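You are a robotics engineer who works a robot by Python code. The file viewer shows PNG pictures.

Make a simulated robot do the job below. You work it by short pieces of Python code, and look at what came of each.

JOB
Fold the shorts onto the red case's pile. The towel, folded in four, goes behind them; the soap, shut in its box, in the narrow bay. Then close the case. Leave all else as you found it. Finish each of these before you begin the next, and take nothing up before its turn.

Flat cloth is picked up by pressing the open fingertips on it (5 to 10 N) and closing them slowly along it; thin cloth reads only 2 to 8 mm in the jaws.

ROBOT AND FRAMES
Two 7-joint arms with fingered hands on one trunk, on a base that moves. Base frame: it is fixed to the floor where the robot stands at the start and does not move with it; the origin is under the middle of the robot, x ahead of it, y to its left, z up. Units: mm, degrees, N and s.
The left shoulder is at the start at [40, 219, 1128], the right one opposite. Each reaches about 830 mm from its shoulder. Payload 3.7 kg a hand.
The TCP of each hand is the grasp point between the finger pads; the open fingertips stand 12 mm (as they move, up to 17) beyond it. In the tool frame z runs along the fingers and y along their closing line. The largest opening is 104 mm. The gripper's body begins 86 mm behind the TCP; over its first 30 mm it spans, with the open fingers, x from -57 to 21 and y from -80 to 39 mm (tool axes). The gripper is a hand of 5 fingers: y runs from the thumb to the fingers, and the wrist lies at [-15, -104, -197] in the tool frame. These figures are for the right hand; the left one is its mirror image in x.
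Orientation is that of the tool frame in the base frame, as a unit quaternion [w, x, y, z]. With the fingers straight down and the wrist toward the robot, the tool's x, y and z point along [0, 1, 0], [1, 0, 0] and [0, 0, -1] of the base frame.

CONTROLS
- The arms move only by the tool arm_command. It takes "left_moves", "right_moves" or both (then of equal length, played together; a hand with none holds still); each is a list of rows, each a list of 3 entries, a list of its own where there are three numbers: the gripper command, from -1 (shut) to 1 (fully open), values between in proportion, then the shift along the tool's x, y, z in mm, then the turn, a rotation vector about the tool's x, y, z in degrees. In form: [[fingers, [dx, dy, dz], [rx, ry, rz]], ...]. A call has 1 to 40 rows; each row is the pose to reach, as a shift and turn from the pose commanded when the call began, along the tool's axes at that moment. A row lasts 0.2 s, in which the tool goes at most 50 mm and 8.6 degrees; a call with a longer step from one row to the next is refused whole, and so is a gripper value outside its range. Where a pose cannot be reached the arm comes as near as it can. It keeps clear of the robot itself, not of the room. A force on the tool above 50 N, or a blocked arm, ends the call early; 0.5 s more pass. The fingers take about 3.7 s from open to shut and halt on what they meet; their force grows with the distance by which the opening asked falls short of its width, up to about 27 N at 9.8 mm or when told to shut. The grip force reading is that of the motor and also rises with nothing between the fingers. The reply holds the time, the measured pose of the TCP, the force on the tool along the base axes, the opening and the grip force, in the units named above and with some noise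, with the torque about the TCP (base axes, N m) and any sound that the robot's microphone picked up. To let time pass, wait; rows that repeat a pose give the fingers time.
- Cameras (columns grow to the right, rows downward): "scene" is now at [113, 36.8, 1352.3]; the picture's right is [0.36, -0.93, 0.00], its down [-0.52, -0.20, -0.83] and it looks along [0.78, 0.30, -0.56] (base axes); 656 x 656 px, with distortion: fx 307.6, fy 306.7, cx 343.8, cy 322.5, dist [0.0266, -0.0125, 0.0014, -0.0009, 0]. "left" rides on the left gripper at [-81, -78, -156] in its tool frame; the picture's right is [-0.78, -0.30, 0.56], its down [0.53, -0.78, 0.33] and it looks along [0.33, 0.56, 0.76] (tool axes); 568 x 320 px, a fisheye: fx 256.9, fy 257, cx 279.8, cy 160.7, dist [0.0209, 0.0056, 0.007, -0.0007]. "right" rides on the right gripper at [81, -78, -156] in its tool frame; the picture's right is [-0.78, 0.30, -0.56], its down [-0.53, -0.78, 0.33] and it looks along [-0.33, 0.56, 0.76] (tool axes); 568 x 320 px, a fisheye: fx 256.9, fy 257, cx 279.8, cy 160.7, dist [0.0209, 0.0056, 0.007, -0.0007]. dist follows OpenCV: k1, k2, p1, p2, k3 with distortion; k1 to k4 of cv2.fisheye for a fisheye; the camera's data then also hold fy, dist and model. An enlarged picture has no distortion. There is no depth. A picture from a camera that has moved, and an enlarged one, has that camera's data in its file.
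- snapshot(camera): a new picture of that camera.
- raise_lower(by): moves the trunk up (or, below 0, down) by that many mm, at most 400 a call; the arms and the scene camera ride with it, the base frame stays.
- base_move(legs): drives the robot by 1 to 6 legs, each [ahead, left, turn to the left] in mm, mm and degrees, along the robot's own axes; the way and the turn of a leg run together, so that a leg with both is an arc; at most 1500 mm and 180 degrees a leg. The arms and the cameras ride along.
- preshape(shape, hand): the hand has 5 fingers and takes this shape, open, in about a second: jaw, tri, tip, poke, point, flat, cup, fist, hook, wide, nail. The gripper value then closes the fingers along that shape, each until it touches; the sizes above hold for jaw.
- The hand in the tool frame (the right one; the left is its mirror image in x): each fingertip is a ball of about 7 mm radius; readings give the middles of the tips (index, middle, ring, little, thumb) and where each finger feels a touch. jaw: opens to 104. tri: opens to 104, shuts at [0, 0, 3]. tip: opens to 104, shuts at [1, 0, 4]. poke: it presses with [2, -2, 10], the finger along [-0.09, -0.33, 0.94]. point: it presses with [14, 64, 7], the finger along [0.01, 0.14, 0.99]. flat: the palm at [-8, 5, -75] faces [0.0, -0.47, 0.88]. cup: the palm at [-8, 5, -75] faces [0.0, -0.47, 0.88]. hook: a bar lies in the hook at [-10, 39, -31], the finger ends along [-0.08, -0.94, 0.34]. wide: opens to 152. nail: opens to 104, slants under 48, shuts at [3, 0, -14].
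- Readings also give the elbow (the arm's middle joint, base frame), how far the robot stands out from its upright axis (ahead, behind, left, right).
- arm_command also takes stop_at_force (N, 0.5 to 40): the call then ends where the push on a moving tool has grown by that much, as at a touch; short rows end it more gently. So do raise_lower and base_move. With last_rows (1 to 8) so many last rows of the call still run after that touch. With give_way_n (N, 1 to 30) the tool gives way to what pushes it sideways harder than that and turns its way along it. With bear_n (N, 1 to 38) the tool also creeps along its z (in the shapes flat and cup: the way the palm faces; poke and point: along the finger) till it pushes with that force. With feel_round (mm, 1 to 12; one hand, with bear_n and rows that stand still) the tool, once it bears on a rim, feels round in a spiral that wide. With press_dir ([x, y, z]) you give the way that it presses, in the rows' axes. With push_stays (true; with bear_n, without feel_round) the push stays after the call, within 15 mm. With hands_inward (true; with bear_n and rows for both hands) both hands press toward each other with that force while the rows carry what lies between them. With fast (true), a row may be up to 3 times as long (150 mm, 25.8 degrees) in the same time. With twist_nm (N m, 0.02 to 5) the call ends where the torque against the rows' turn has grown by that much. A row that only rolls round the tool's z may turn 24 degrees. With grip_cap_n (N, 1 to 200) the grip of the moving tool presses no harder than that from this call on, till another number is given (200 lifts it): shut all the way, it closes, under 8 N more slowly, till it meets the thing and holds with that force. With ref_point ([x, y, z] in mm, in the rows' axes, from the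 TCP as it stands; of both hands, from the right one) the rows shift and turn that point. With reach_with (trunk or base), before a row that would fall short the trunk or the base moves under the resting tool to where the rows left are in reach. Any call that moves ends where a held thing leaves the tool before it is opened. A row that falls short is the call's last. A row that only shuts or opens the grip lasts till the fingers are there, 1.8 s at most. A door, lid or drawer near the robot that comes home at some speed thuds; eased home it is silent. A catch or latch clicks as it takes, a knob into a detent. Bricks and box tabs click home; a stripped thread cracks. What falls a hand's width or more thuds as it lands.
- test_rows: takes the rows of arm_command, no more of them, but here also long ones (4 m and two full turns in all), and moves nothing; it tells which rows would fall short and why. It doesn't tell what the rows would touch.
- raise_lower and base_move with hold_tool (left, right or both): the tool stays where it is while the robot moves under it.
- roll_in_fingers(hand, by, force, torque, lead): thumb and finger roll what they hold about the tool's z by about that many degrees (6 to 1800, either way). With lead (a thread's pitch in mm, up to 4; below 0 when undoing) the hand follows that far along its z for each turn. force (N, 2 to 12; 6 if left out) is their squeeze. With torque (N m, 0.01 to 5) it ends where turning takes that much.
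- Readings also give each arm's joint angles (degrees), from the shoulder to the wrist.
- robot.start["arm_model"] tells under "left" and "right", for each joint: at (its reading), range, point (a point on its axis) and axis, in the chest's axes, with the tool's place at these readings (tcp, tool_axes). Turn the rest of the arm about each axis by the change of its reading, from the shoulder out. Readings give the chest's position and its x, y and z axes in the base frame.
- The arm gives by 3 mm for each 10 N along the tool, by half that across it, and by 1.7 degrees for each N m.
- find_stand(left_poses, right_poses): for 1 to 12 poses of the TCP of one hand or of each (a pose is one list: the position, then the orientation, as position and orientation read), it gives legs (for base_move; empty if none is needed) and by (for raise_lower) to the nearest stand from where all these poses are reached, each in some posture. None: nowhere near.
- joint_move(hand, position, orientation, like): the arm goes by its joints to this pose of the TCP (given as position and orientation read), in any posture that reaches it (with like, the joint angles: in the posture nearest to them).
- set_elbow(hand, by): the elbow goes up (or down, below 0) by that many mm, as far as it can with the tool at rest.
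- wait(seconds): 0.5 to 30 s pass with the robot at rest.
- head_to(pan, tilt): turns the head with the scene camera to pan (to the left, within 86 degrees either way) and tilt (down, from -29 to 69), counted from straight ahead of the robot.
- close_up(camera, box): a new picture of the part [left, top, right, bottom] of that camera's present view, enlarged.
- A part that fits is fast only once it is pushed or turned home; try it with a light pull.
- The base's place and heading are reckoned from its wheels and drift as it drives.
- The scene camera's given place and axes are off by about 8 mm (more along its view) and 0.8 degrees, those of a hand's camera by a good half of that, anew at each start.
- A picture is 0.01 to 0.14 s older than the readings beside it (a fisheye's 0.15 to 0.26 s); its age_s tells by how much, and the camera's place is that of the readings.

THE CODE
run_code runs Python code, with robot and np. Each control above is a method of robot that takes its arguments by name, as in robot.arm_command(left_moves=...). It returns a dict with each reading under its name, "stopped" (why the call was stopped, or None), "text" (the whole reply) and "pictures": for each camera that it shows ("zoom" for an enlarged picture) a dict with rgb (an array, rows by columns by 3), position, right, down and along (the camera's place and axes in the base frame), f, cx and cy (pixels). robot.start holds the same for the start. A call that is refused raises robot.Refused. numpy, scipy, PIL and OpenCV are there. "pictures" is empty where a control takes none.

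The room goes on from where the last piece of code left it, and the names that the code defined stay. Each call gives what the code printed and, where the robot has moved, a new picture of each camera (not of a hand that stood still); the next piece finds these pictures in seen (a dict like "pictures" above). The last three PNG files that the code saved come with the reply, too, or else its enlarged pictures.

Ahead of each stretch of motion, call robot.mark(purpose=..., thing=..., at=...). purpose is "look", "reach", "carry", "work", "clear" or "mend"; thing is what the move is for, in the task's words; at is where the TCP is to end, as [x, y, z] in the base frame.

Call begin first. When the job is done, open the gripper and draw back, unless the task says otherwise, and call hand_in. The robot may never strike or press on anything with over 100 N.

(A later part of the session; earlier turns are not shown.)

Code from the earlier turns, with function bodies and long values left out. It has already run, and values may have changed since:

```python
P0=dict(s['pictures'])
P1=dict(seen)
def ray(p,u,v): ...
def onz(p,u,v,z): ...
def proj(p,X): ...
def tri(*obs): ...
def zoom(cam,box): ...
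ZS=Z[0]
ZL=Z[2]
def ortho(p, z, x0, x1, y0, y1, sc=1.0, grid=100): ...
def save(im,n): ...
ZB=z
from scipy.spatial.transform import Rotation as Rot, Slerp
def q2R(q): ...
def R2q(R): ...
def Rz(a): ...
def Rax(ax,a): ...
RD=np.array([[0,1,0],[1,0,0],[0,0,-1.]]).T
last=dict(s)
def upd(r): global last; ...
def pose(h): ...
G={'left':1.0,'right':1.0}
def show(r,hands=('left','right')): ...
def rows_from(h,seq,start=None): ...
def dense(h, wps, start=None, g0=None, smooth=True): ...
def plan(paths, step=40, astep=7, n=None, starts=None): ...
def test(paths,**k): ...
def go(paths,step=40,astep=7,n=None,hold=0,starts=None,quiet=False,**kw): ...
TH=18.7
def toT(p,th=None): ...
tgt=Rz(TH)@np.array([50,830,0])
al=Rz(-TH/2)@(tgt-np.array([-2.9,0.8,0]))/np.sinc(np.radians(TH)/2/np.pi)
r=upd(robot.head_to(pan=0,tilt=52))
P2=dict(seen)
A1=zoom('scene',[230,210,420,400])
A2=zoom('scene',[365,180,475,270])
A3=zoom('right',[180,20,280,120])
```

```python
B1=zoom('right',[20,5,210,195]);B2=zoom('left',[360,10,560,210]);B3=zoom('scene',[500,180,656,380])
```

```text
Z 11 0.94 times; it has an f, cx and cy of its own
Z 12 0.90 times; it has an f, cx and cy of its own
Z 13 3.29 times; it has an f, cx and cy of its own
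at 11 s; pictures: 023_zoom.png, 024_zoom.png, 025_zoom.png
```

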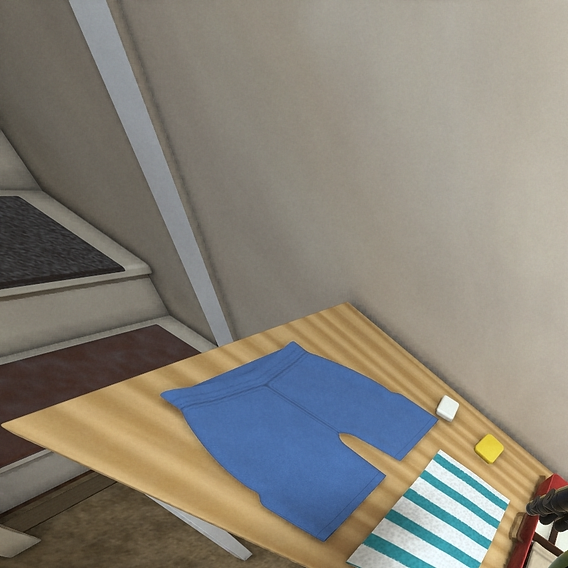

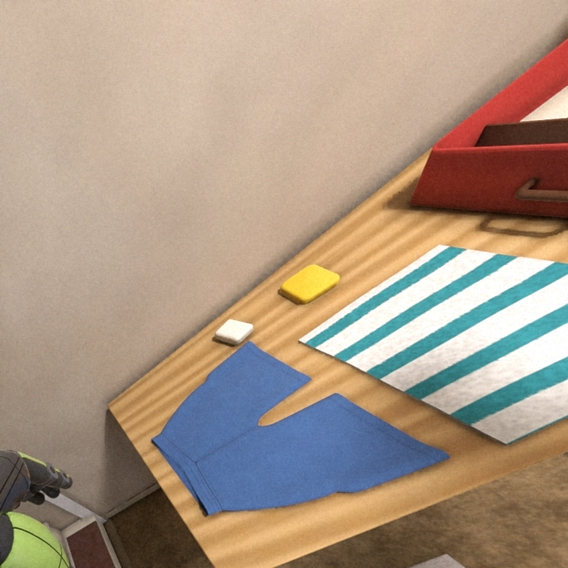

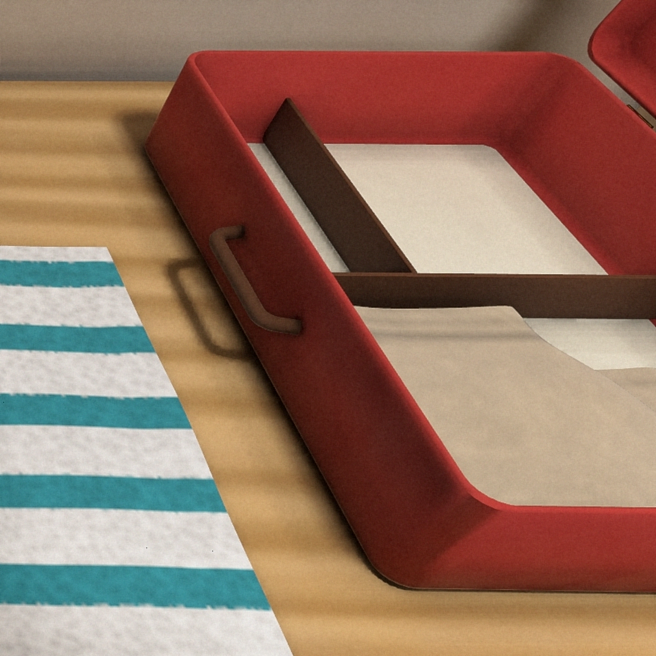

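```python
pts=dict(
waistfar=[(A1,119,147),(B1,293,341),(B2,152,440)],
waistnear=[(A1,38,432),(B1,160,394),(B2,207,515)],
hemfarout=[(A1,548,80),(B1,439,419),(B2,248,341)],
hemfarin=[(A1,564,256),(B1,401,461),(B2,311,379)],
hemnearin=[(A1,571,315),(B1,385,475),(B2,337,393)],
hemnearout=[(A1,601,573),(B1,324,541),(B2,449,455)],
crotch=[(A1,378,284),(B1,338,434),(B2,258,424)],
t1=[(A1,626,155),(B1,440,450),(B2,299,340)],
t2=[(B3,107,247),(B1,510,499),(B2,440,245)],
tabfl=[(P2['scene'],263,204),(B1,347,303),(B2,108,405)],
tabnl=[(P2['scene'],200,398),(B1,1,424),(P2['left'],428,246)])
for k,o in pts.items():
    X,e=tri(*o);print(k,toT(X),e,[toT(tri(o[i],o[j])[0]) for i,j in((0,1),(0,2),(1,2))])
print(last['robot x, y, heading'],toT(last['chest position']))
```

```text
waistfar [ 770.5 1081.7  804.7] [14.6, 8.9, 8.7] [array([ 736.3, 1056. ,  841.1]), array([ 780.3, 1082.8,  800.8]), array([ 773.7, 1089.3,  790.6])]
waistnear [ 507.6 1080.8  806.4] [12.2, 7.0, 7.7] [array([ 492.9, 1058.6,  837.9]), array([ 512.3, 1081.6,  804.7]), array([ 505.8, 1087.3,  795.2])]
hemfarout [862.5 752.6 804.9] [13.1, 10.1, 7.0] [array([819.6, 748.6, 842.7]), array([877.1, 748.2, 798.9]), array([867.1, 754.8, 792.3])]
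hemfarin [669.7 751.  800.8] [11.3, 8.3, 6.4] [array([647. , 747.7, 830.9]), array([676.1, 749.9, 799.4]), array([671.5, 752.1, 788.5])]
hemnearin [607.3 753.  809.3] [11.7, 7.3, 7.3] [array([587.7, 749.3, 839.9]), array([613.5, 751.5, 806.7]), array([608.2, 754.7, 796.9])]
hemnearout [420.7 750.2 810.7] [9.7, 7.2, 6.1] [array([412. , 747.2, 836.9]), array([425.9, 748.8, 807.1]), array([418.6, 751.4, 800.3])]
crotch [637.3 880.4 802.6] [12.6, 11.3, 7.1] [array([610.4, 868.5, 838.4]), array([648.5, 878.9, 796.9]), array([638.2, 884.2, 790.3])]
t1 [772.9 698.3 803.6] [12.7, 10.6, 6.7] [array([738.2, 698. , 839.3]), array([782.5, 695.6, 801.2]), array([776.8, 698.5, 789.6])]
t2 [772.2 453.  809.3] [11.5, 6.7, 7.1] [array([737. , 468.8, 846.8]), array([780.8, 447. , 805.3]), array([777.2, 449.9, 795.8])]
tabfl [1015.  1132.3  792. ] [15.5, 14.4, 8.2] [array([ 956.6, 1099.8,  832.9]), array([1035.7, 1135.4,  785.9]), array([1023.7, 1141. ,  775.8])]
tabnl [ 370.1 1125.   798.4] [13.5, 6.9, 9.5] [array([ 363.6, 1098.5,  832.3]), array([ 373. , 1125.6,  801.3]), array([ 365. , 1132.8,  785. ])]
[-226.2, 819.5, 20.0] [  48.4  849.3 1133.6]
at 11 s; pictures: none, as the robot has not moved
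```

```python
from scipy.optimize import least_squares
CAL={c:np.zeros(6) for c in('scene','left','right')}
def fix(p,c,extra=None,cal=None):
    d=(CAL if cal is None else cal)[c].copy()
    if extra is not None: d=d+extra
    M=np.array([p['right'],p['down'],p['along']]).T
    M2=M@Rot.from_rotvec(np.radians(d[3:])).as_matrix()
    q=dict(p);q['position']=np.array(p['position'])+M@d[:3];q['right'],q['down'],q['along']=M2.T
    return q
# observations: name -> (cam, view id, picture,u,v)
OBS=[]
for k,o in pts.items():
    for (p,u,v),c in zip(o,('scene','right','left')): OBS.append((k,c,c+'2',2,p,u,v))
for k,uv in dict(waistfar=(213,133),hemfarout=(438,180),hemfarin=(331,245),crotch=(232,224),hemnearin=(290,268),hemnearout=(140,354),tabfl=(322,77),t1=(428,221),t2=(610,293),t3=(360,503),t4=(163,384)).items(): OBS.append((k,'scene','scene1',0,ZS,*uv))
OBS+=[('t3','left','left0',0,ZL,191,514),('crotch','left','left0',0,ZL,5,531),('hemnearin','left','left0',0,ZL,41,507),('t1','left','left0',0,ZL,31,430),
('tabnr','left','left0',0,ZL,407,343),('tabnr','scene','scene1',0,P1['scene'],466.5,488),('tabnr','scene','scene0',0,P0['scene'],349,502),
('t3','scene','scene0',0,P0['scene'],111,472),('t2','scene','scene0',0,P0['scene'],199,346.5),('t1','scene','scene0',0,P0['scene'],113,344.5),('hemfarout','scene','scene0',0,P0['scene'],114,325),
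('t3','scene','scene2',2,P2['scene'],571,386.5),('t4','scene','scene2',2,P2['scene'],433,383.5),('t4','left','left2',2,B2,509,443),('t3','right','right2',2,P2['right'],218,254),('t4','right','right2',2,P2['right'],120,199)]
def bundle(OBS,zfix=None,known={},free=(),verbose=True):
    names=sorted({o[0] for o in OBS}-set(known));views=sorted({o[2] for o in OBS});stands=sorted({o[3] for o in OBS})
    ref=max(stands)
    X0={}
    for n in names:
        o=[x for x in OBS if x[0]==n][0];X0[n]=onz(o[4],o[5],o[6],810)
    def unpack(x):
        cal={c:x[6*i:6*i+6] for i,c in enumerate(('scene','left','right'))};i=18
        ex={v:x[i+6*j:i+6*j+6] for j,v in enumerate(views)};i+=6*len(views)
        st={v:x[i+3*j:i+3*j+3] for j,v in enumerate(stands)};i+=3*len(stands)
        z=x[i];i+=1
        X={n:x[i+3*j:i+3*j+3] for j,n in enumerate(names)};X.update(known)
        return cal,ex,st,z,X
    dirs=[]
    for n,c,vw,sd,p,u,v in OBS:
        M=np.array([p['right'],p['down'],p['along']]).T;dirs.append(M.T@ray(p,u,v)[0])
    def res(x,det=False):
        cal,ex,st,z,X=unpack(x);R=[];D=[]
        Q={}
        for (n,c,vw,sd,p,u,v),dc in zip(OBS,dirs):
            if vw not in Q: Q[vw]=fix(p,c,ex[vw],cal)
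            q=Q[vw];M=np.array([q['right'],q['down'],q['along']]).T
            Xp=X[n] if n in known else Rz(st[sd][2])@X[n]+np.r_[st[sd][:2],0]
            w=Xp-q['position'];e=M.T@w/np.linalg.norm(w)-dc
            R+=list(e/0.002);D.append((n,vw,round(float(np.linalg.norm(e)*np.linalg.norm(w)),1)))
        for c in cal: R+=list(cal[c]/(np.array([4,4,7,.55,.55,.55]) if c=='scene' else np.array([2.5,2.5,4,.35,.35,.35])))
        for v in ex: R+=list(ex[v]/(np.array([1,1,1,.1,.1,.1]) if v.startswith('scene') else np.array([2,2,2,.3,.3,.3])))
        for v in st: R+=list(st[v]/(np.array([.01,.01,.001]) if v==ref else np.array([20,20,1.5])))
        for n in names:
            if n not in free: R.append((X[n][2]-z-(0 if n.startswith('tab') else 3))/1.5)
        if zfix is not None: R.append((z-zfix)/1.0)
        return D if det else np.array(R)
    x0=np.r_[np.zeros(18+6*len(views)+3*len(stands)),810,np.concatenate([X0[n] for n in names])]
    so=least_squares(res,x0,loss='soft_l1',f_scale=2)
    cal,ex,st,z,X=unpack(so.x)
    if verbose:
        print('cost',so.cost,'z',z)
        with np.printoptions(precision=2):
            for d in (cal,ex,st):
                for k,v in d.items(): print(k,v)
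        print([d for d in res(so.x,True) if d[2]>2.5])
        for n in names: print(n,toT(X[n]))
    return cal,ex,st,z,X
bb=bundle(OBS)
```

```text
cost 36.80682889045943 z 802.4674627315202
scene [-7.11  6.81 -6.93 -0.5  -0.48 -0.02]
left [-0.41 -0.42  1.28  0.08  0.12  0.14]
right [ 0.41  0.46 -3.34  0.33 -0.07  0.22]
left0 [-0.68 -0.46 -0.36  0.01  0.02  0.06]
left2 [0.42 0.19 0.69 0.05 0.07 0.04]
right2 [ 0.26  0.29 -0.79  0.24 -0.05  0.16]
scene0 [-0.68  0.13  0.45 -0.02  0.    0.03]
scene1 [ 0.34  0.22 -0.72  0.   -0.01 -0.02]
scene2 [-0.02 -0.03  0.12 -0.   -0.01 -0.  ]
0 [-8.39 -5.34 -0.82]
2 [0. 0. 0.]
[('crotch', 'right2', 2.6), ('crotch', 'left2', 3.0), ('tabfl', 'right2', 2.8), ('hemfarout', 'scene1', 5.0), ('tabfl', 'scene1', 4.2), ('tabnr', 'scene0', 2.8), ('hemfarout', 'scene0', 2.7)]
crotch [633.  887.1 804.3]
hemfarin [665.  757.8 803.8]
hemfarout [856.5 760.1 806.8]
hemnearin [606.7 758.6 805.4]
hemnearout [418.  755.9 806.4]
t1 [768.2 705.2 805.4]
t2 [771.3 457.6 806.1]
t3 [408.4 454.  805.3]
t4 [403.8 703.8 805.4]
tabfl [1003.2 1136.   801. ]
tabnl [ 365.4 1131.1  802. ]
tabnr [380.2  22.1 802.3]
waistfar [ 766.1 1088.3  806.6]
waistnear [ 504.  1087.8  806.7]
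at 11 s; pictures: none, as the robot has not moved
```

```python
TH=19.5;ZT=802.5
def toB(p): return (Rz(TH)@np.atleast_2d(np.array(p,float)).T).T.squeeze()
CAL={c:bb[0][c].copy() for c in CAL}
def Tc(p,c,extra=None):
    q=fix(p,c,extra)
    for k in('position','right','down','along'): q[k]=toT(q[k])
    return q
S2=Tc(P2['scene'],'scene')
save(ortho(Tc(A1,'scene'),ZT+4,380,920,700,1160,1.6,grid=50),'o1.png')
save(ortho(S2,ZT+4,330,1050,0,1160,0.9,grid=100),'o2.png')
a2=Tc(A2,'scene');a3=Tc(A3,'right',bb[1]['right2'])
print('soap top corners',tri((a2,66,243),(a3,184,148)),tri((a2,160,235),(a3,255,190)),tri((a2,198,315),(a3,217,260)),tri((a2,100,322),(a3,147,222)))
print('soap bottom',onz(a2,[100,195],[366,358],ZT))
print('yellow bottom',onz(a2,[420,565],[405,413],ZT))
for zz in(815,820,825): print(zz,onz(a2,[408,560,578,416],[259,265,389,378],zz), onz(a3,[398,480,407,328],[331,408,474,402],zz))
```

```text
soap top corners (array([951.9, 779.1, 819.7]), [1.7, 1.7]) (array([964.3, 733.1, 817.5]), [0.6, 0.6]) (array([884.7, 722.3, 826.1]), [1.7, 1.7]) (array([879.3, 766. , 823.4]), [4.1, 4.1])
soap bottom [[881.1 766.1 802.5]
 [887.6 721.1 802.5]]
yellow bottom [[853.2 621.5 802.5]
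 [847.9 556.6 802.5]]
815 [[949.7 614.4 815. ]
 [945.2 542.2 815. ]
 [848.7 554.2 815. ]
 [856.2 625.7 815. ]] [[946.9 611.6 815. ]
 [938.1 539.  815. ]
 [847.1 559.  815. ]
 [855.3 622.9 815. ]]
820 [[942.  616.7 820. ]
 [937.5 545.2 820. ]
 [842.  557.2 820. ]
 [849.4 627.9 820. ]] [[941.2 611.7 820. ]
 [932.5 539.9 820. ]
 [842.3 559.6 820. ]
 [850.5 622.9 820. ]]
825 [[934.2 619.1 825. ]
 [929.8 548.2 825. ]
 [835.3 560.1 825. ]
 [842.5 630.1 825. ]] [[935.5 611.9 825. ]
 [926.8 540.7 825. ]
 [837.5 560.3 825. ]
 [845.6 623.  825. ]]
at 11 s; pictures: o1.png, o2.png
```

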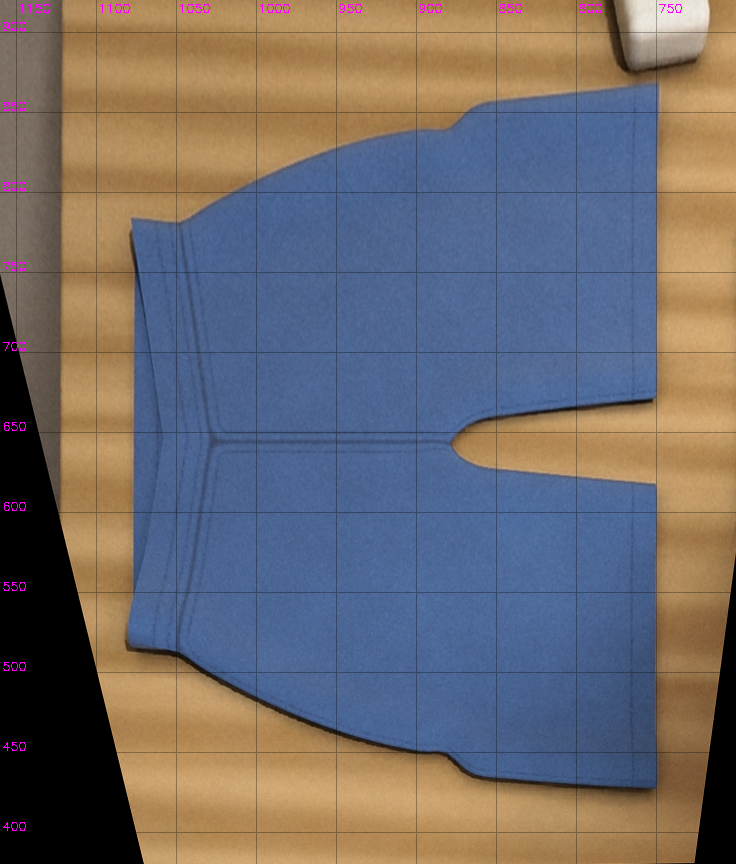

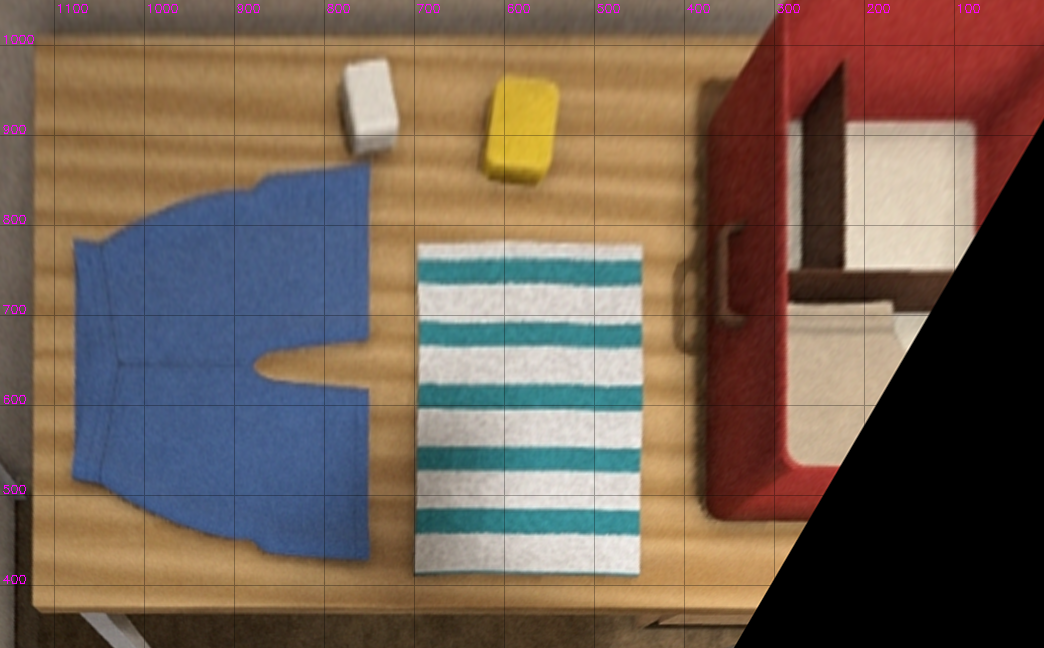

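```python
C1=zoom('scene',[425,203,470,248]);C2=zoom('right',[228,68,268,108]);C3=zoom('scene',[368,200,408,240])
```

```text
Z 14 14.59 times; it has an f, cx and cy of its own
Z 15 8.25 times; it has an f, cx and cy of its own
Z 16 15.05 times; it has an f, cx and cy of its own
at 11 s; pictures: 026_zoom.png, 027_zoom.png, 028_zoom.png
```

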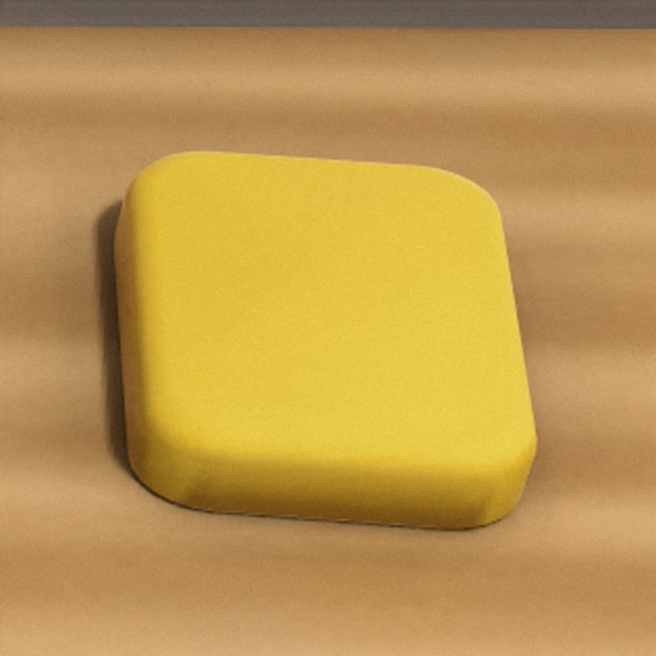

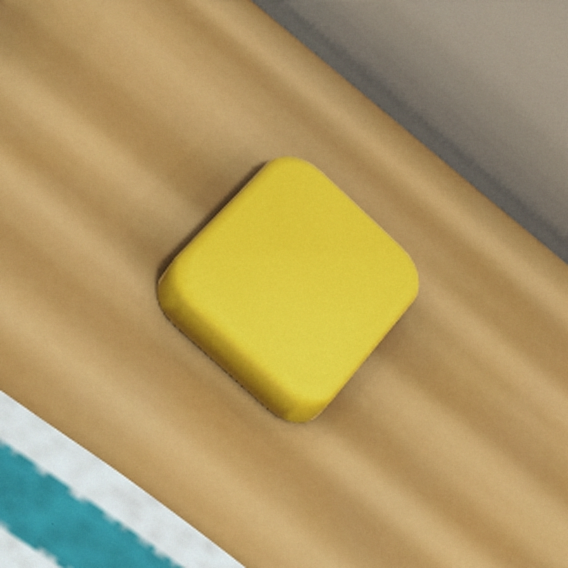

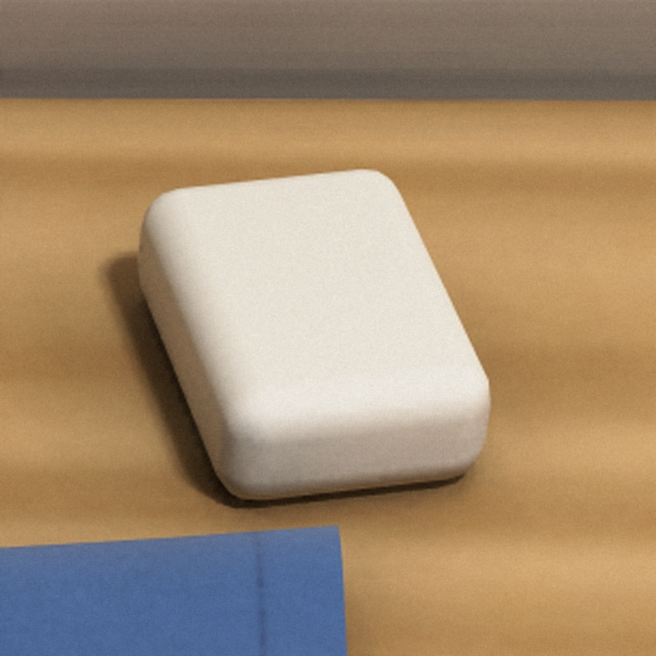

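```python
AM=robot.start['arm_model']
def fk(h,q,full=False):
    m=AM[h];R=np.eye(3);t=np.zeros(3);pts=[]
    for i in range(7):
        a=np.array(m['axis'][i]);p=np.array(m['point'][i])
        pts.append(R@p+t)
        th=np.radians(q[i]-m['at'][i]);a=a/np.linalg.norm(a);K=np.array([[0,-a[2],a[1]],[a[2],0,-a[0]],[-a[1],a[0],0]])
        Ri=np.eye(3)+np.sin(th)*K+(1-np.cos(th))*K@K
        t=t+R@(p-Ri@p);R=R@Ri
    P=R@np.array(m['tcp'])+t;Rt=R@np.array(m['tool_axes']).T
    return (P,Rt,pts) if full else (P,Rt)
for h in('left','right'):
    P,Rt=fk(h,last[h+'_joint angles']);C=np.array(last['chest axes']).T
    print(C@P+last['chest position'],last[h+'_position'],np.round(C@Rt-pose(h)[1],2).ravel())
def ik(h,p,R,stand,q0=None,tries=6):
    # p,R in table frame; stand=(X,Y,heading rel. table,chest z)
    C=Rz(stand[2]);pc=C.T@(np.array(p,float)-np.array([stand[0],stand[1],stand[3]]));Rc=C.T@R
    lo,hi=np.array(AM[h]['range']).T;best=None;rng=np.random.default_rng(0)
    for k in range(tries):
        qq=np.array(q0 if (q0 is not None and k==0) else rng.uniform(lo*0.7,hi*0.7),float);qq=np.clip(qq,lo+1,hi-1);ref=qq.copy() if (q0 is not None and k==0) else (lo+hi)/2
        def f(q):
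            P,Rt=fk(h,q);return np.r_[P-pc,3*np.degrees(Rot.from_matrix(Rt@Rc.T).as_rotvec()),0.01*(q-ref),0.3*((2*q-lo-hi)/(hi-lo))**6*5]
        so=least_squares(f,qq,bounds=(lo,hi),max_nfev=60)
        e=np.linalg.norm(so.fun[:6])
        if best is None or so.cost<best[0]: best=(so.cost,e,so.x)
        if q0 is not None and e<1: break
    P,Rt,pp=fk(h,best[2],True)
    return round(best[1],1),best[2].round(0),(C@pp[3]+np.array([stand[0],stand[1],stand[3]])).round(0)
def RT(yaw=0,fwd=0,side=0):
    # table-frame orientation: yaw about z, then lean fingers toward +X (fwd) and toward +Y (side)
    return Rax([1,0,0],side)@Rax([0,1,0],-fwd)@Rz(yaw)@RD
print('leg foot',onz(S2,287,477,0),'leg top',onz(S2,243,405,760))
for st in [(150,880,0,1128),(190,860,0,1128),(190,860,0,1200)]:
    print(st)
    for nm,h,p,R in [('pick','right',[845,795,812],RT(90,10)),('pick','right',[845,795,812],RT(70,0)),('top','right',[645,795,990],RT(90,25)),('rel','right',[445,795,825],RT(90,40)),('pick','left',[765,1035,812],RT(-90,0)),('top','left',[645,1035,920],RT(-90,25)),('rel','left',[525,1035,825],RT(-90,40))]:
        print(nm,h,*ik(h,p,R,st,tries=3))
```

```text
[   1.9 1272.6 1232.1] [2.9, 1274.7, 1230.3] [ 0.  0.  0.  0. -0.  0.  0.  0. -0.]
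[ 183.9  647.8 1217.1] [184.7, 649.8, 1216.5] [-0. -0.  0. -0.  0.  0.  0.  0.  0.]
leg foot [ 406.7 1091.5    0. ] leg top [ 386.3 1059.2  760. ]
(150, 880, 0, 1128)
pick right 23.8 [  76.   -5.   35.    8.    4.  -69. -102.] [ 500.  677. 1066.]
pick right 22.5 [ 76.  -6.  50.   8. -14. -65. -80.] [ 500.  677. 1066.]
top right 0.0 [ 58.  31. -37. 108.  72. -86. -41.] [434. 508. 994.]
rel right 21.7 [ 22.  58. -63. 144.  20. -46. -21.] [265. 401. 960.]
pick left 0.1 [ 68.   1.  16.  24.  22. -95. -96.] [ 489. 1108. 1026.]
top left 0.0 [ 72.  56. -71. 108. -89.  54. 129.] [ 373. 1350. 1075.]
rel left 0.0 [ 36.  71. -67. 136.  37. -33. -27.] [ 267. 1391. 1036.]
(190, 860, 0, 1128)
pick right 0.3 [ 73.  -5.   1.  13.  35. -75. -95.] [ 536.  666. 1053.]
pick right 0.1 [ 70.  -4.  -5.  18.  38. -73. -70.] [ 533.  664. 1040.]
top right 0.0 [ 62.  35. -45. 117.  73. -81. -30.] [ 471.  469. 1014.]
rel right 42.2 [ -31.   -4.   -7.  144. -143.   77.   79.] [ 82. 664. 847.]
pick left 0.0 [ 77.  31. -90.  51. -57.  69. 100.] [ 505. 1222. 1068.]
top left 0.1 [ 41.  52. -33. 117. -99.  72. 129.] [ 376. 1321.  988.]
rel left 0.0 [ 18.  78. -54. 142.  33. -29. -27.] [ 265. 1385. 1056.]
(190, 860, 0, 1200)
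pick right 11.6 [  69.   -7.   34.    8.    4.  -66. -104.] [ 529.  667. 1101.]
pick right 10.3 [ 69.  -8.  49.   8. -11. -62. -82.] [ 529.  667. 1101.]
top right 0.0 [  46.   32.  -40.  117. -117.   80.  142.] [ 438.  483. 1019.]
rel right 0.0 [  1.  49. -64. 141.  -5. -48. -21.] [242. 411. 980.]
pick left 0.0 [ 70.  25. -89.  40. -56.  66.  91.] [ 507. 1194. 1103.]
top left 0.0 [ 77.  64. -94. 114. -91.  36. 127.] [ 383. 1353. 1166.]
rel left 124.2 [  73.  -23.  117.  104.  -45. -115. -172.] [ 512.  970. 1105.]
at 11 s; pictures: none, as the robot has not moved
```

```python
def PB(p,R): return [float(x) for x in toB(p)]+R2q(Rz(TH)@R)
def poseT(h):
    p,R=pose(h);return toT(p),Rz(-TH)@R
def stand():
    x,y,hd=last['robot x, y, heading'];p=toT([x,y,0]);return (round(p[0],1),round(p[1],1),round(hd-TH,2),last['chest position'][2])
print(stand())
for lean in (20,35):
    r=robot.find_stand(left_poses=[PB([745,1050,810],RT()),PB([645,1050,900],RT(0,15)),PB([545,1050,825],RT(0,lean))],right_poses=[PB([825,800,810],RT()),PB([645,800,970],RT(0,15)),PB([460,800,825],RT(0,lean))])
    print(r['text'] if isinstance(r,dict) else r)
for st in [(110,880,0,1128),(130,880,0,1128),(130,880,0,1170)]:
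    print(st)
    for nm,h,p,R in [('pick','right',[825,800,812],RT(0,0)),('top','right',[645,800,970],RT(0,15)),('rel','right',[460,800,825],RT(0,35)),('rel','right',[420,800,825],RT(0,35)),('pick','left',[745,1050,812],RT(0,0)),('rel','left',[525,1050,825],RT(0,35))]:
        print(nm,h,*ik(h,p,R,st,tries=3))
```

```text
(np.float64(60.3), np.float64(848.0), 0.5, 1133.6)
legs: [[150.0, 0.0, 0.0], [0.0, 0.0, 15.0]]
by: 100.0
legs: [[150.0, 0.0, 0.0], [0.0, 0.0, 15.0]]
by: 100.0
(110, 880, 0, 1128)
pick right 0.0 [ 65.  -5. -29.  32.  11. -59.  22.] [ 441.  697. 1009.]
top right 0.0 [ 65.  28. -60. 114.  25. -96.  63.] [ 415.  527. 1016.]
rel right 0.0 [   0.   29.  -62.  137.  129.   79. -116.] [160. 523. 841.]
rel right 0.0 [  -8.   29.  -64.  140.  120.   78. -116.] [120. 523. 843.]
pick left 0.0 [ 42.   6. -15.  75.   7. -78.  13.] [ 373. 1125.  906.]
rel left 0.0 [-19.  11. -14. 135. -20. -46.  25.] [  65. 1155.  828.]
(130, 880, 0, 1128)
pick right 0.0 [ 58.  -2. -29.  45.   9. -65.  24.] [448. 682. 978.]
top right 0.0 [ 66.  29. -61. 118.  26. -98.  66.] [ 433.  521. 1020.]
rel right 0.0 [  -6.   27.  -60.  138.  124.   76. -118.] [147. 529. 839.]
rel right 0.0 [ -13.   28.  -64.  141.  115.   76. -117.] [113. 525. 846.]
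pick left 0.0 [ 39.   9. -18.  82.   9. -81.  16.] [ 381. 1142.  897.]
rel left 42.0 [ -24.   15.   -0.  137. -164.   41. -172.] [  64. 1182.  841.]
(130, 880, 0, 1170)
pick right 0.0 [ 56.  -5. -23.  39.   3. -59.  22.] [ 441.  697. 1011.]
top right 0.0 [ 32.   3. -28. 118.  -7. -99.  27.] [354. 651. 912.]
rel right 0.1 [  -1.   32.  -68.  131.  122.   78. -106.] [172. 508. 891.]
rel right 0.0 [ -11.   31.  -66.  133.  114.   75. -107.] [121. 511. 893.]
pick left 0.0 [ 35.   6. -15.  78.   6. -75.  13.] [ 367. 1127.  924.]
rel left 0.0 [-27.   7. -11. 130. -22. -34.  23.] [  44. 1130.  880.]
at 11 s; pictures: scene
```

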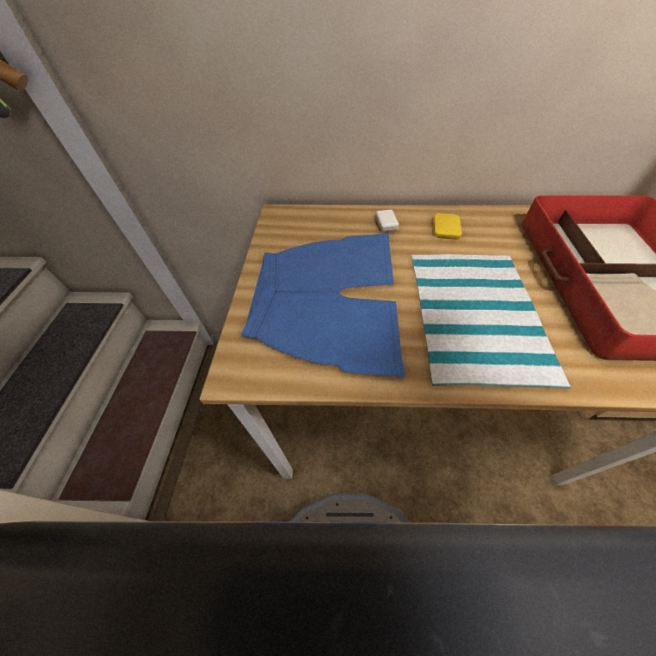

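```python
def Tp(paths,d=(0,0,0)): return {h:[(toB(np.array(p,float)-np.array(d)),Rz(TH)@R,g) for p,R,g in w] for h,w in paths.items()}
def testT(paths,d=(0,0,0)):
    pb=Tp(paths,d)
    r=robot.test_rows(**{h+'_moves':rows_from(h,w) for h,w in pb.items()})
    print('\n'.join(l for l in r['text'].split('\n') if 'fingertips' not in l));return r
def goT(paths,**k):
    r=go(Tp(paths),quiet=True,**k);showT(r,tuple(paths));return r
def angT(R):
    return np.degrees(Rot.from_matrix(R@RD.T).as_rotvec())
def showT(r,hands=('left','right')):
    print('t',r.get('t'),'stopped:',r.get('stopped'))
    for h in hands:
        if h+'_position' in r:
            p,R=poseT(h)
            print(h,p,'rot',angT(R),'F',toT(r[h+'_contact_force']),'gap',r[h+'_finger_gap'],'gf',r[h+'_gripper_force'],'elb',toT(r[h+'_elbow']),'j',np.round(r[h+'_joint angles']))
    for line in r['text'].split('\n'):
        k=line.split(':')[0]
        if not any(k.endswith(x) for x in('_position','_orientation','_contact_force','_ft_torque','_finger_gap','_gripper_force','_shape','_fingertips','_joint angles','_elbow')) and k not in('t','chest axes','head pan, tilt','chest position','trunk travel left (down, up)','robot x, y, heading','stands out'): print('  ',line)
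    print('stand',np.array(stand()))
path={'right':[([825,800,880],RT(),0),([825,800,808],RT(),0),([780,800,900],RT(0,5),0),([645,800,960],RT(0,15),0),([520,800,900],RT(0,25),0),([460,800,825],RT(0,30),0),([420,800,825],RT(0,30),0)],
'left':[([745,1050,880],RT(),0),([745,1050,808],RT(),0),([720,1050,860],RT(0,5),0),([645,1050,890],RT(0,15),0),([580,1050,860],RT(0,25),0),([545,1050,825],RT(0,30),0),([505,1050,825],RT(0,30),0)]}
for d in [(50,30,0),(70,30,0),(70,30,50),(90,30,90)]:
    print(d);testT(path,d)
```

```text
(50, 30, 0)
left hand would fall short: row 1, 2, 3, 4, 5, 6, 7 (row 1: joint 1, 2 at its end (1 is at the shoulder); short by 54.0 mm and 0.0 degrees; another posture of the arm reaches the last pose; with reach_with the robot looks for a place from which the rows are in reach)
right hand would fall short: row 7 (row 7: joint 3, 5, 6 at its end (1 is at the shoulder); short by 41.0 mm and 0.0 degrees; the last pose is in reach with the trunk moved by 50.0 mm; with reach_with the robot looks for a place from which the rows are in reach)
(70, 30, 0)
left hand would fall short: row 1, 2, 3, 4, 5, 6, 7 (row 1: joint 1, 2 at its end (1 is at the shoulder); short by 39.0 mm and 0.0 degrees; another posture of the arm reaches the last pose; with reach_with the robot looks for a place from which the rows are in reach)
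right hand would fall short: row 6, 7 (row 6: joint 3, 6 at its end (1 is at the shoulder); short by 17.0 mm and 1.0 degrees; the last pose is in reach with the trunk moved by 50.0 mm; with reach_with the robot looks for a place from which the rows are in reach)
(70, 30, 50)
left hand would fall short: row 1, 2, 3, 4, 5, 6, 7 (row 1: joint 1, 2 at its end (1 is at the shoulder); short by 65.0 mm and 0.0 degrees; another posture of the arm reaches the last pose; with reach_with the robot looks for a place from which the rows are in reach)
right hand would fall short: row 6, 7 (row 6: joint 3, 5 at its end (1 is at the shoulder); short by 49.0 mm and 3.0 degrees; another posture of the arm reaches the last pose; with reach_with the robot looks for a place from which the rows are in reach)
(90, 30, 90)
left hand would fall short: row 1, 2, 3, 4, 5, 6, 7 (row 1: joint 1, 2 at its end (1 is at the shoulder); short by 78.0 mm and 0.0 degrees; another posture of the arm reaches the last pose; with reach_with the robot looks for a place from which the rows are in reach)
right hand would fall short: row 6, 7 (row 6: joint 3, 5 at its end (1 is at the shoulder); short by 85.0 mm and 5.0 degrees; another posture of the arm reaches the last pose; with reach_with the robot looks for a place from which the rows are in reach)
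at 11 s; pictures: scene
```

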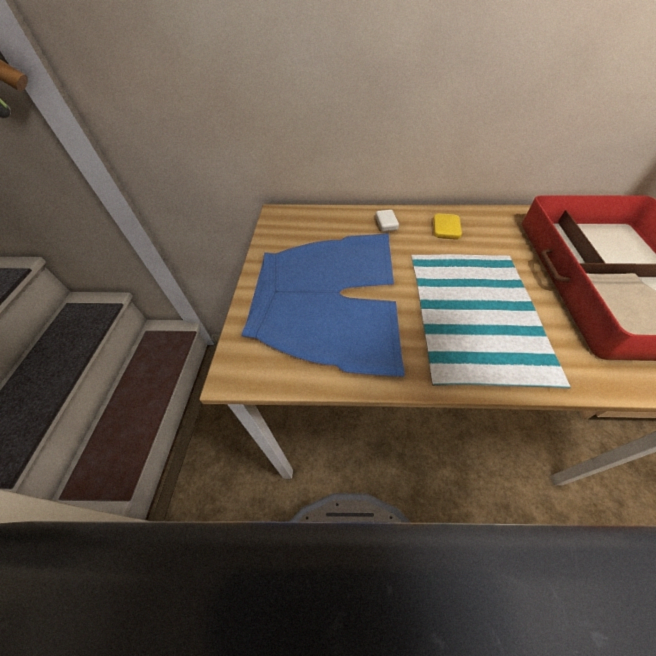

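```python
def drive(X,Y,hd=0,**k):
    x,y,h0,_=stand();dth=hd-h0
    al=Rz(-(h0+dth/2))@np.array([X-x,Y-y,0])/np.sinc(np.radians(dth)/2/np.pi)
    r=upd(robot.base_move(legs=[[float(al[0]),float(al[1]),float(dth)]],**k));print('drive',r['stopped'],np.array(stand()));return r
def mark(purpose,thing,p): robot.mark(purpose=purpose,thing=thing,at=[float(x) for x in toB(p)])
def jm(h,p,R,like):
    r=upd(robot.joint_move(hand=h,position=[float(x) for x in toB(p)],orientation=R2q(Rz(TH)@R),like=[float(x) for x in like]));showT(r,(h,));return r
mark('reach','shorts',[800,808,900])
drive(128,880,0.5)
st=stand()
qr=ik('right',[790,808,900],RT(),st,q0=[60,15,-40,55,15,-75,30]);ql=ik('left',[730,1050,900],RT(),st,q0=[50,20,-30,80,15,-85,25]);print(qr,ql)
jm('right',[790,808,900],RT(),qr[1])
mark('reach','shorts',[730,1050,900])
jm('left',[730,1050,900],RT(),ql[1])
for d in [(0,0,0),(0,0,50)]:
    print(d);testT(path,d)
```

```text
drive None [ 123.3  881.9    0.8 1133.3]
(np.float64(0.0), array([ 64.,   8., -43.,  64.,  23., -81.,  35.]), array([ 455.,  636., 1006.])) (np.float64(0.0), array([ 53.,  22., -37.,  87.,  27., -88.,  32.]), array([ 406., 1211.,  968.]))
t 18.0 stopped: None
right [791.5 809.1 900.8] rot [ 0.   0.  -0.2] F [-0.   0.2  0.2] gap 103.8 gf 0.1 elb [456.3 628.9 999. ] j [ 63.   9. -44.  67.  24. -82.  36.]
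stand [ 123.   881.9    0.8 1133.2]
t 22.3 stopped: None
left [ 729.7 1049.9  899.5] rot [ 0.   0.2 -0.1] F [0.2 0.2 0.2] gap 103.7 gf 0.0 elb [ 406.2 1213.   958.2] j [ 52.  22. -36.  91.  27. -90.  32.]
stand [ 123.   881.9    0.8 1133.4]
(0, 0, 0)
right hand would fall short: row 7 (row 7: the arm would meet the robot's body; short by 31.0 mm and 0.0 degrees; the last pose is in reach with the trunk moved by 50.0 mm; with reach_with the robot looks for a place from which the rows are in reach)
(0, 0, 50)
every row is in reach
at 22 s; pictures: scene, right, left
```

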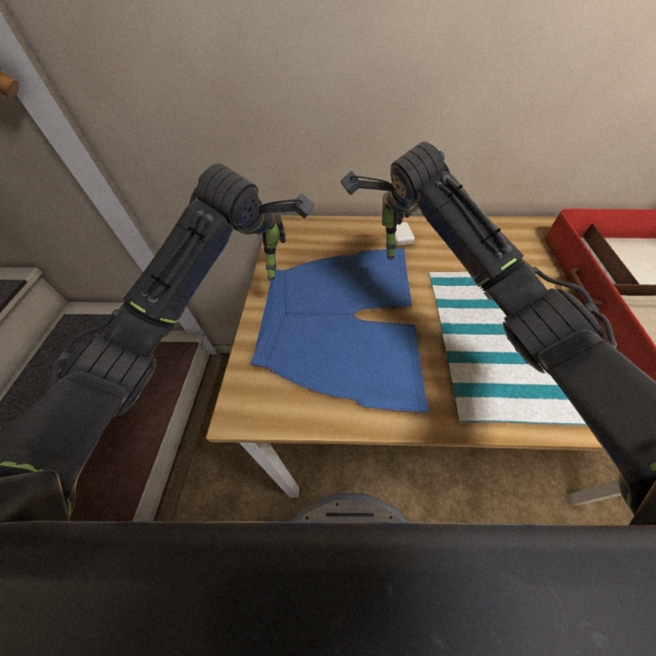

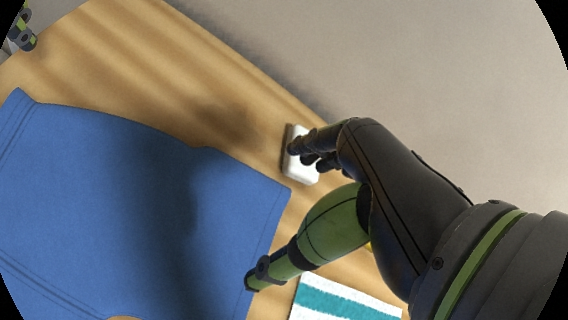

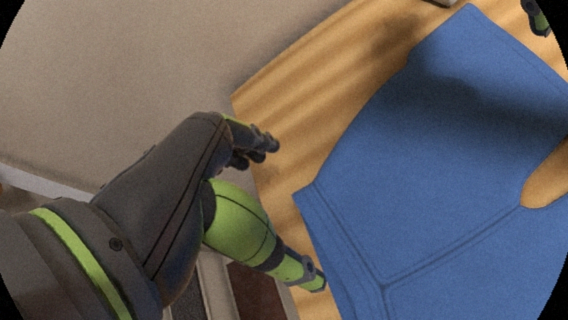

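```python
P3=dict(seen)
def cams(P=None):
    P=P or seen
    return {c:Tc(P[c],c) for c in P if c in CAL}
K=cams(P3)
print('hem corner',tri((K['right'],291,189),(K['left'],469,3)),onz(K['right'],291,189,ZT+4))
print('waist corner',tri((K['right'],19,87),(K['left'],292,194)),onz(K['left'],292,194,ZT+4))
print('notch',tri((K['right'],195,147),(K['left'],405,66)))
ims=[ortho(K[c],ZT+4,560,980,690,1130,1.2,grid=50) for c in('left','right')]
save(np.hstack(ims),'o1.png')
save(ortho(K['scene'],ZT+4,380,980,690,1130,1.2,grid=50),'o2.png')
```

```text
hem corner (array([861.3, 758.2, 817.8]), [1.9, 1.9]) [870.2 752.8 806.5]
waist corner (array([ 783.5, 1076.4,  812.8]), [1.8, 1.8]) [ 785.  1077.8  806.5]
notch (array([850.4, 880.9, 799.2]), [0.9, 0.9])
at 22 s; pictures: o1.png, o2.png
```

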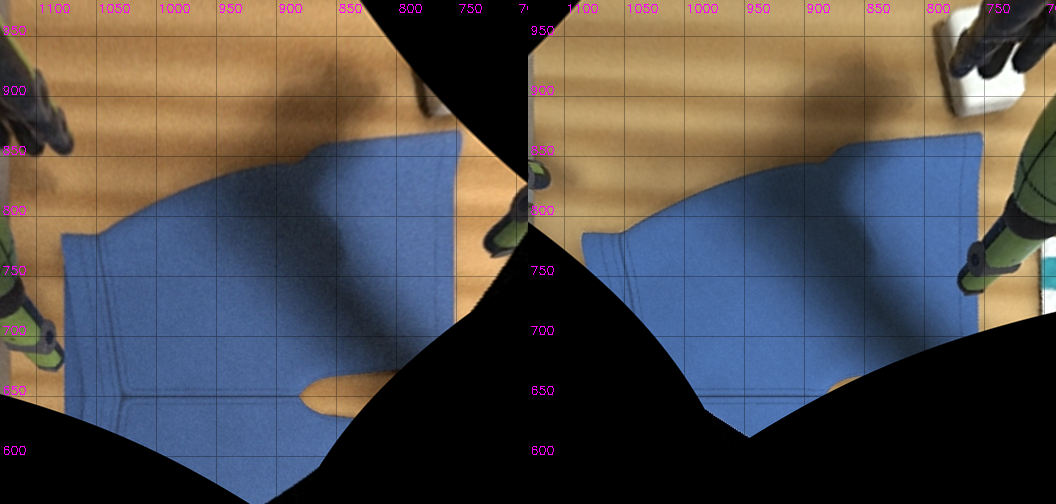

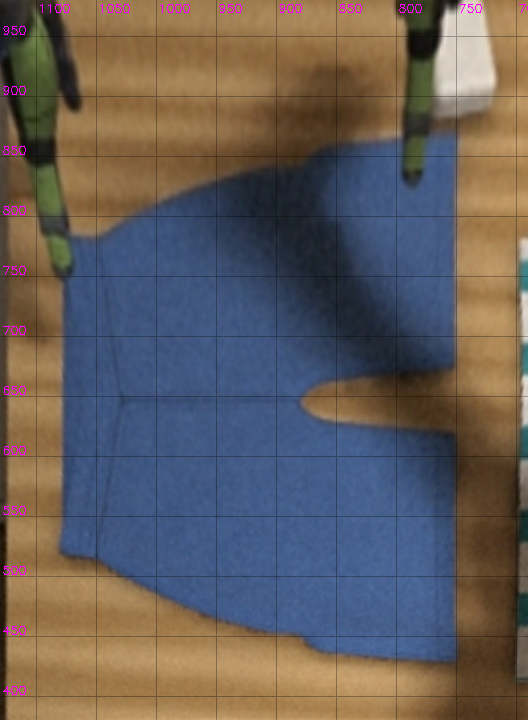

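```python
def gg(gap): return gap/104*2-1
mark('reach','shorts',[817,803,836])
r=upd(robot.raise_lower(by=45));showT(r)
r=goT({'right':[([812,803,880],RT(),gg(62)),([817,803,836],RT(),gg(62))],'left':[([742,1045,880],RT(),gg(54)),([743,1045,836],RT(),gg(54))]},step=22)
print(r['right_fingertips'],r['left_fingertips'])
```

```text
t 23.5 stopped: None
left [ 729.9 1049.9  943.9] rot [ 0.   0.2 -0.1] F [0.2 0.2 0. ] gap 103.7 gf 0.0 elb [ 404.9 1213.3 1002. ] j [ 52.  22. -36.  91.  27. -90.  32.]
right [792.2 809.3 945.1] rot [-0.2  0.  -0.1] F [-0.3  0.1  0. ] gap 103.8 gf 0.1 elb [ 455.7  627.8 1044. ] j [ 63.   9. -45.  68.  24. -82.  37.]
stand [ 123.   881.9    0.8 1178.1]
t 25.7 stopped: None
right [815.  802.7 836.5] rot [ 0.1 -0.1  0. ] F [-0.2  0.2  0.1] gap 62.6 gf 0.1 elb [ 443.6  648.  1016.9] j [ 58.   6. -46.  52.  20. -64.  34.]
left [ 742.9 1045.1  836.7] rot [0.  0.2 0. ] F [0.2 0.2 0.1] gap 53.2 gf 0.0 elb [ 382.6 1200.1  967. ] j [ 44.  20. -38.  81.  21. -74.  32.]
   left joints allow a turn about the tool's z of: [80.0, -90.0]
   right joints allow a turn about the tool's z of: [40.0, -50.0]
stand [ 123.   881.9    0.8 1178.1]
[[6.2, 38.8, 4.1], [-10.9, 37.6, 4.3], [-27.8, 39.3, -0.1], [-41.4, 40.6, -11.7], [-0.2, -38.1, 3.7]] [[-6.2, 34.1, 3.5], [10.7, 33.8, 3.3], [27.1, 34.4, -0.2], [43.6, 37.0, -12.2], [0.7, -33.8, 2.9]]
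at 26 s; pictures: scene, right, left
```

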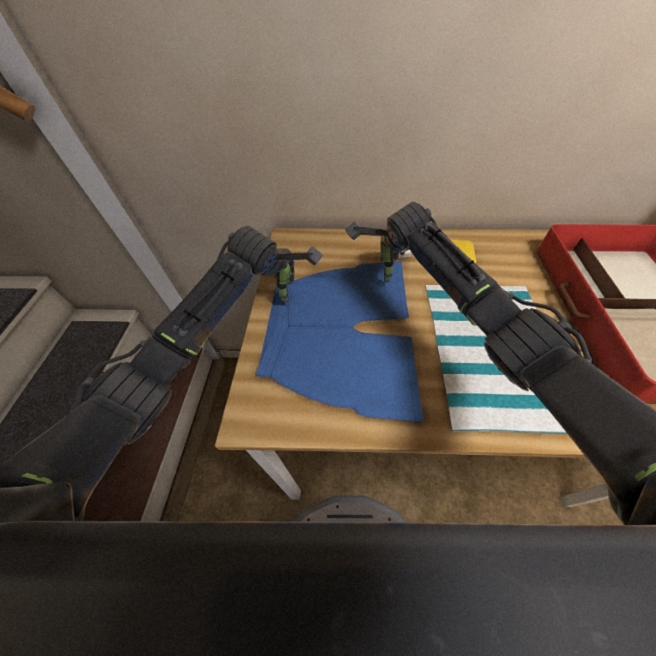

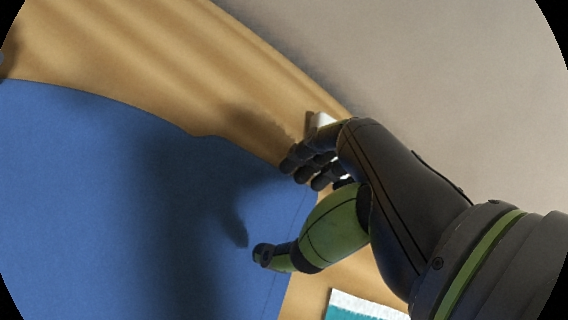

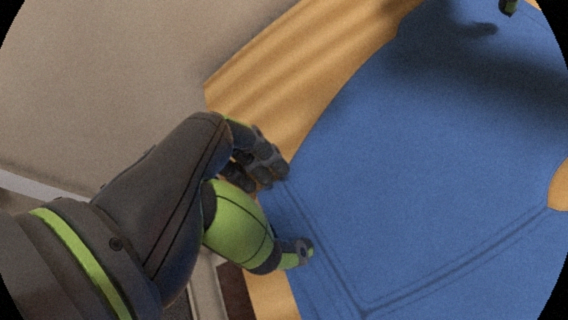

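```python
mark('reach','shorts',[816,803,816])
r=upd(robot.arm_command(left_moves=[[G['left'],[0,0,min(12,4*(i+1))],[0,0,0]] for i in range(8)],right_moves=[[G['right'],[0,0,min(12,4*(i+1))],[0,0,0]] for i in range(8)],bear_n=7));showT(r)
print(r['text'])
z=zoom('right',[200,100,380,280]);z=zoom('left',[200,110,370,280])
```

```text
t 27.7 stopped: None
left [ 743.6 1044.9  816.7] rot [ 0.  -0.4 -0.1] F [-0.1  0.6  7.2] gap 53.6 gf 0.1 elb [ 377.9 1196.5  961. ] j [ 43.  19. -39.  78.  20. -70.  32.]
right [815.3 803.  814.5] rot [-0.  -0.6 -0.1] F [-0.1 -1.5  7.5] gap 60.9 gf 0.0 elb [ 440.8  654.5 1012.1] j [ 57.   4. -46.  48.  19. -60.  34.]
   left_mean force: [-0.15, 0.56, 6.05]
   right_mean force: [0.41, -0.73, 5.63]
   left joints allow a turn about the tool's z of: [80.0, -90.0]
   right joints allow a turn about the tool's z of: [40.0, -40.0]
stand [ 123.   881.9    0.8 1178.1]
t: 27.7
left_position: [352.2, 1233.2, 816.7]
left_orientation: [0.002, 0.578, 0.816, 0.003]
left_contact_force: [-0.3, 0.5, 7.2]
left_mean force: [-0.15, 0.56, 6.05]
left_ft_torque: [0.08, -0.09, -0.02]
left_finger_gap: 53.6
left_gripper_force: 0.1
left_shape: jaw
left_fingertips: [[-6.2, 34.1, 3.5], [10.7, 33.8, 3.3], [27.1, 34.4, -0.2], [43.6, 37.0, -12.2], [0.8, -35.1, 2.9]]
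left_joint angles: [42.7, 19.4, -38.8, 78.2, 19.6, -70.5, 32.1]
left_elbow: [-43.2, 1254.0, 961.0]
right_position: [500.5, 1029.1, 814.5]
right_orientation: [0.003, 0.578, 0.816, 0.004]
right_contact_force: [0.4, -1.4, 7.5]
right_mean force: [0.41, -0.73, 5.63]
right_ft_torque: [-0.04, -0.11, -0.04]
right_finger_gap: 60.9
right_gripper_force: 0.0
right_shape: jaw
right_fingertips: [[6.2, 38.8, 4.1], [-10.9, 38.3, 3.0], [-27.8, 39.3, -0.1], [-41.4, 40.6, -11.7], [-0.8, -38.9, 2.1]]
right_joint angles: [57.0, 4.5, -46.1, 47.7, 19.1, -59.8, 34.5]
right_elbow: [197.0, 764.1, 1012.1]
left joints allow a turn about the tool's z of: [80.0, -90.0]
right joints allow a turn about the tool's z of: [40.0, -40.0]
trunk travel left (down, up): [-410.0, 61.0]
robot x, y, heading: [-178.5, 872.4, 20.3]
stands out: [760.0, 330.0, 390.0, 310.0]
chest position: [-170.5, 875.5, 1178.1]
chest axes: [[0.9387, 0.3448, -0.0057], [-0.3448, 0.9387, -0.0013], [0.0049, 0.0032, 1.0]]
head pan, tilt: [0.1, 52.0]
Z 17 2.81 times; it has an f, cx and cy of its own
Z 18 3.00 times; it has an f, cx and cy of its own
at 28 s; pictures: scene, right, left, 047_zoom.png, 048_zoom.png
```

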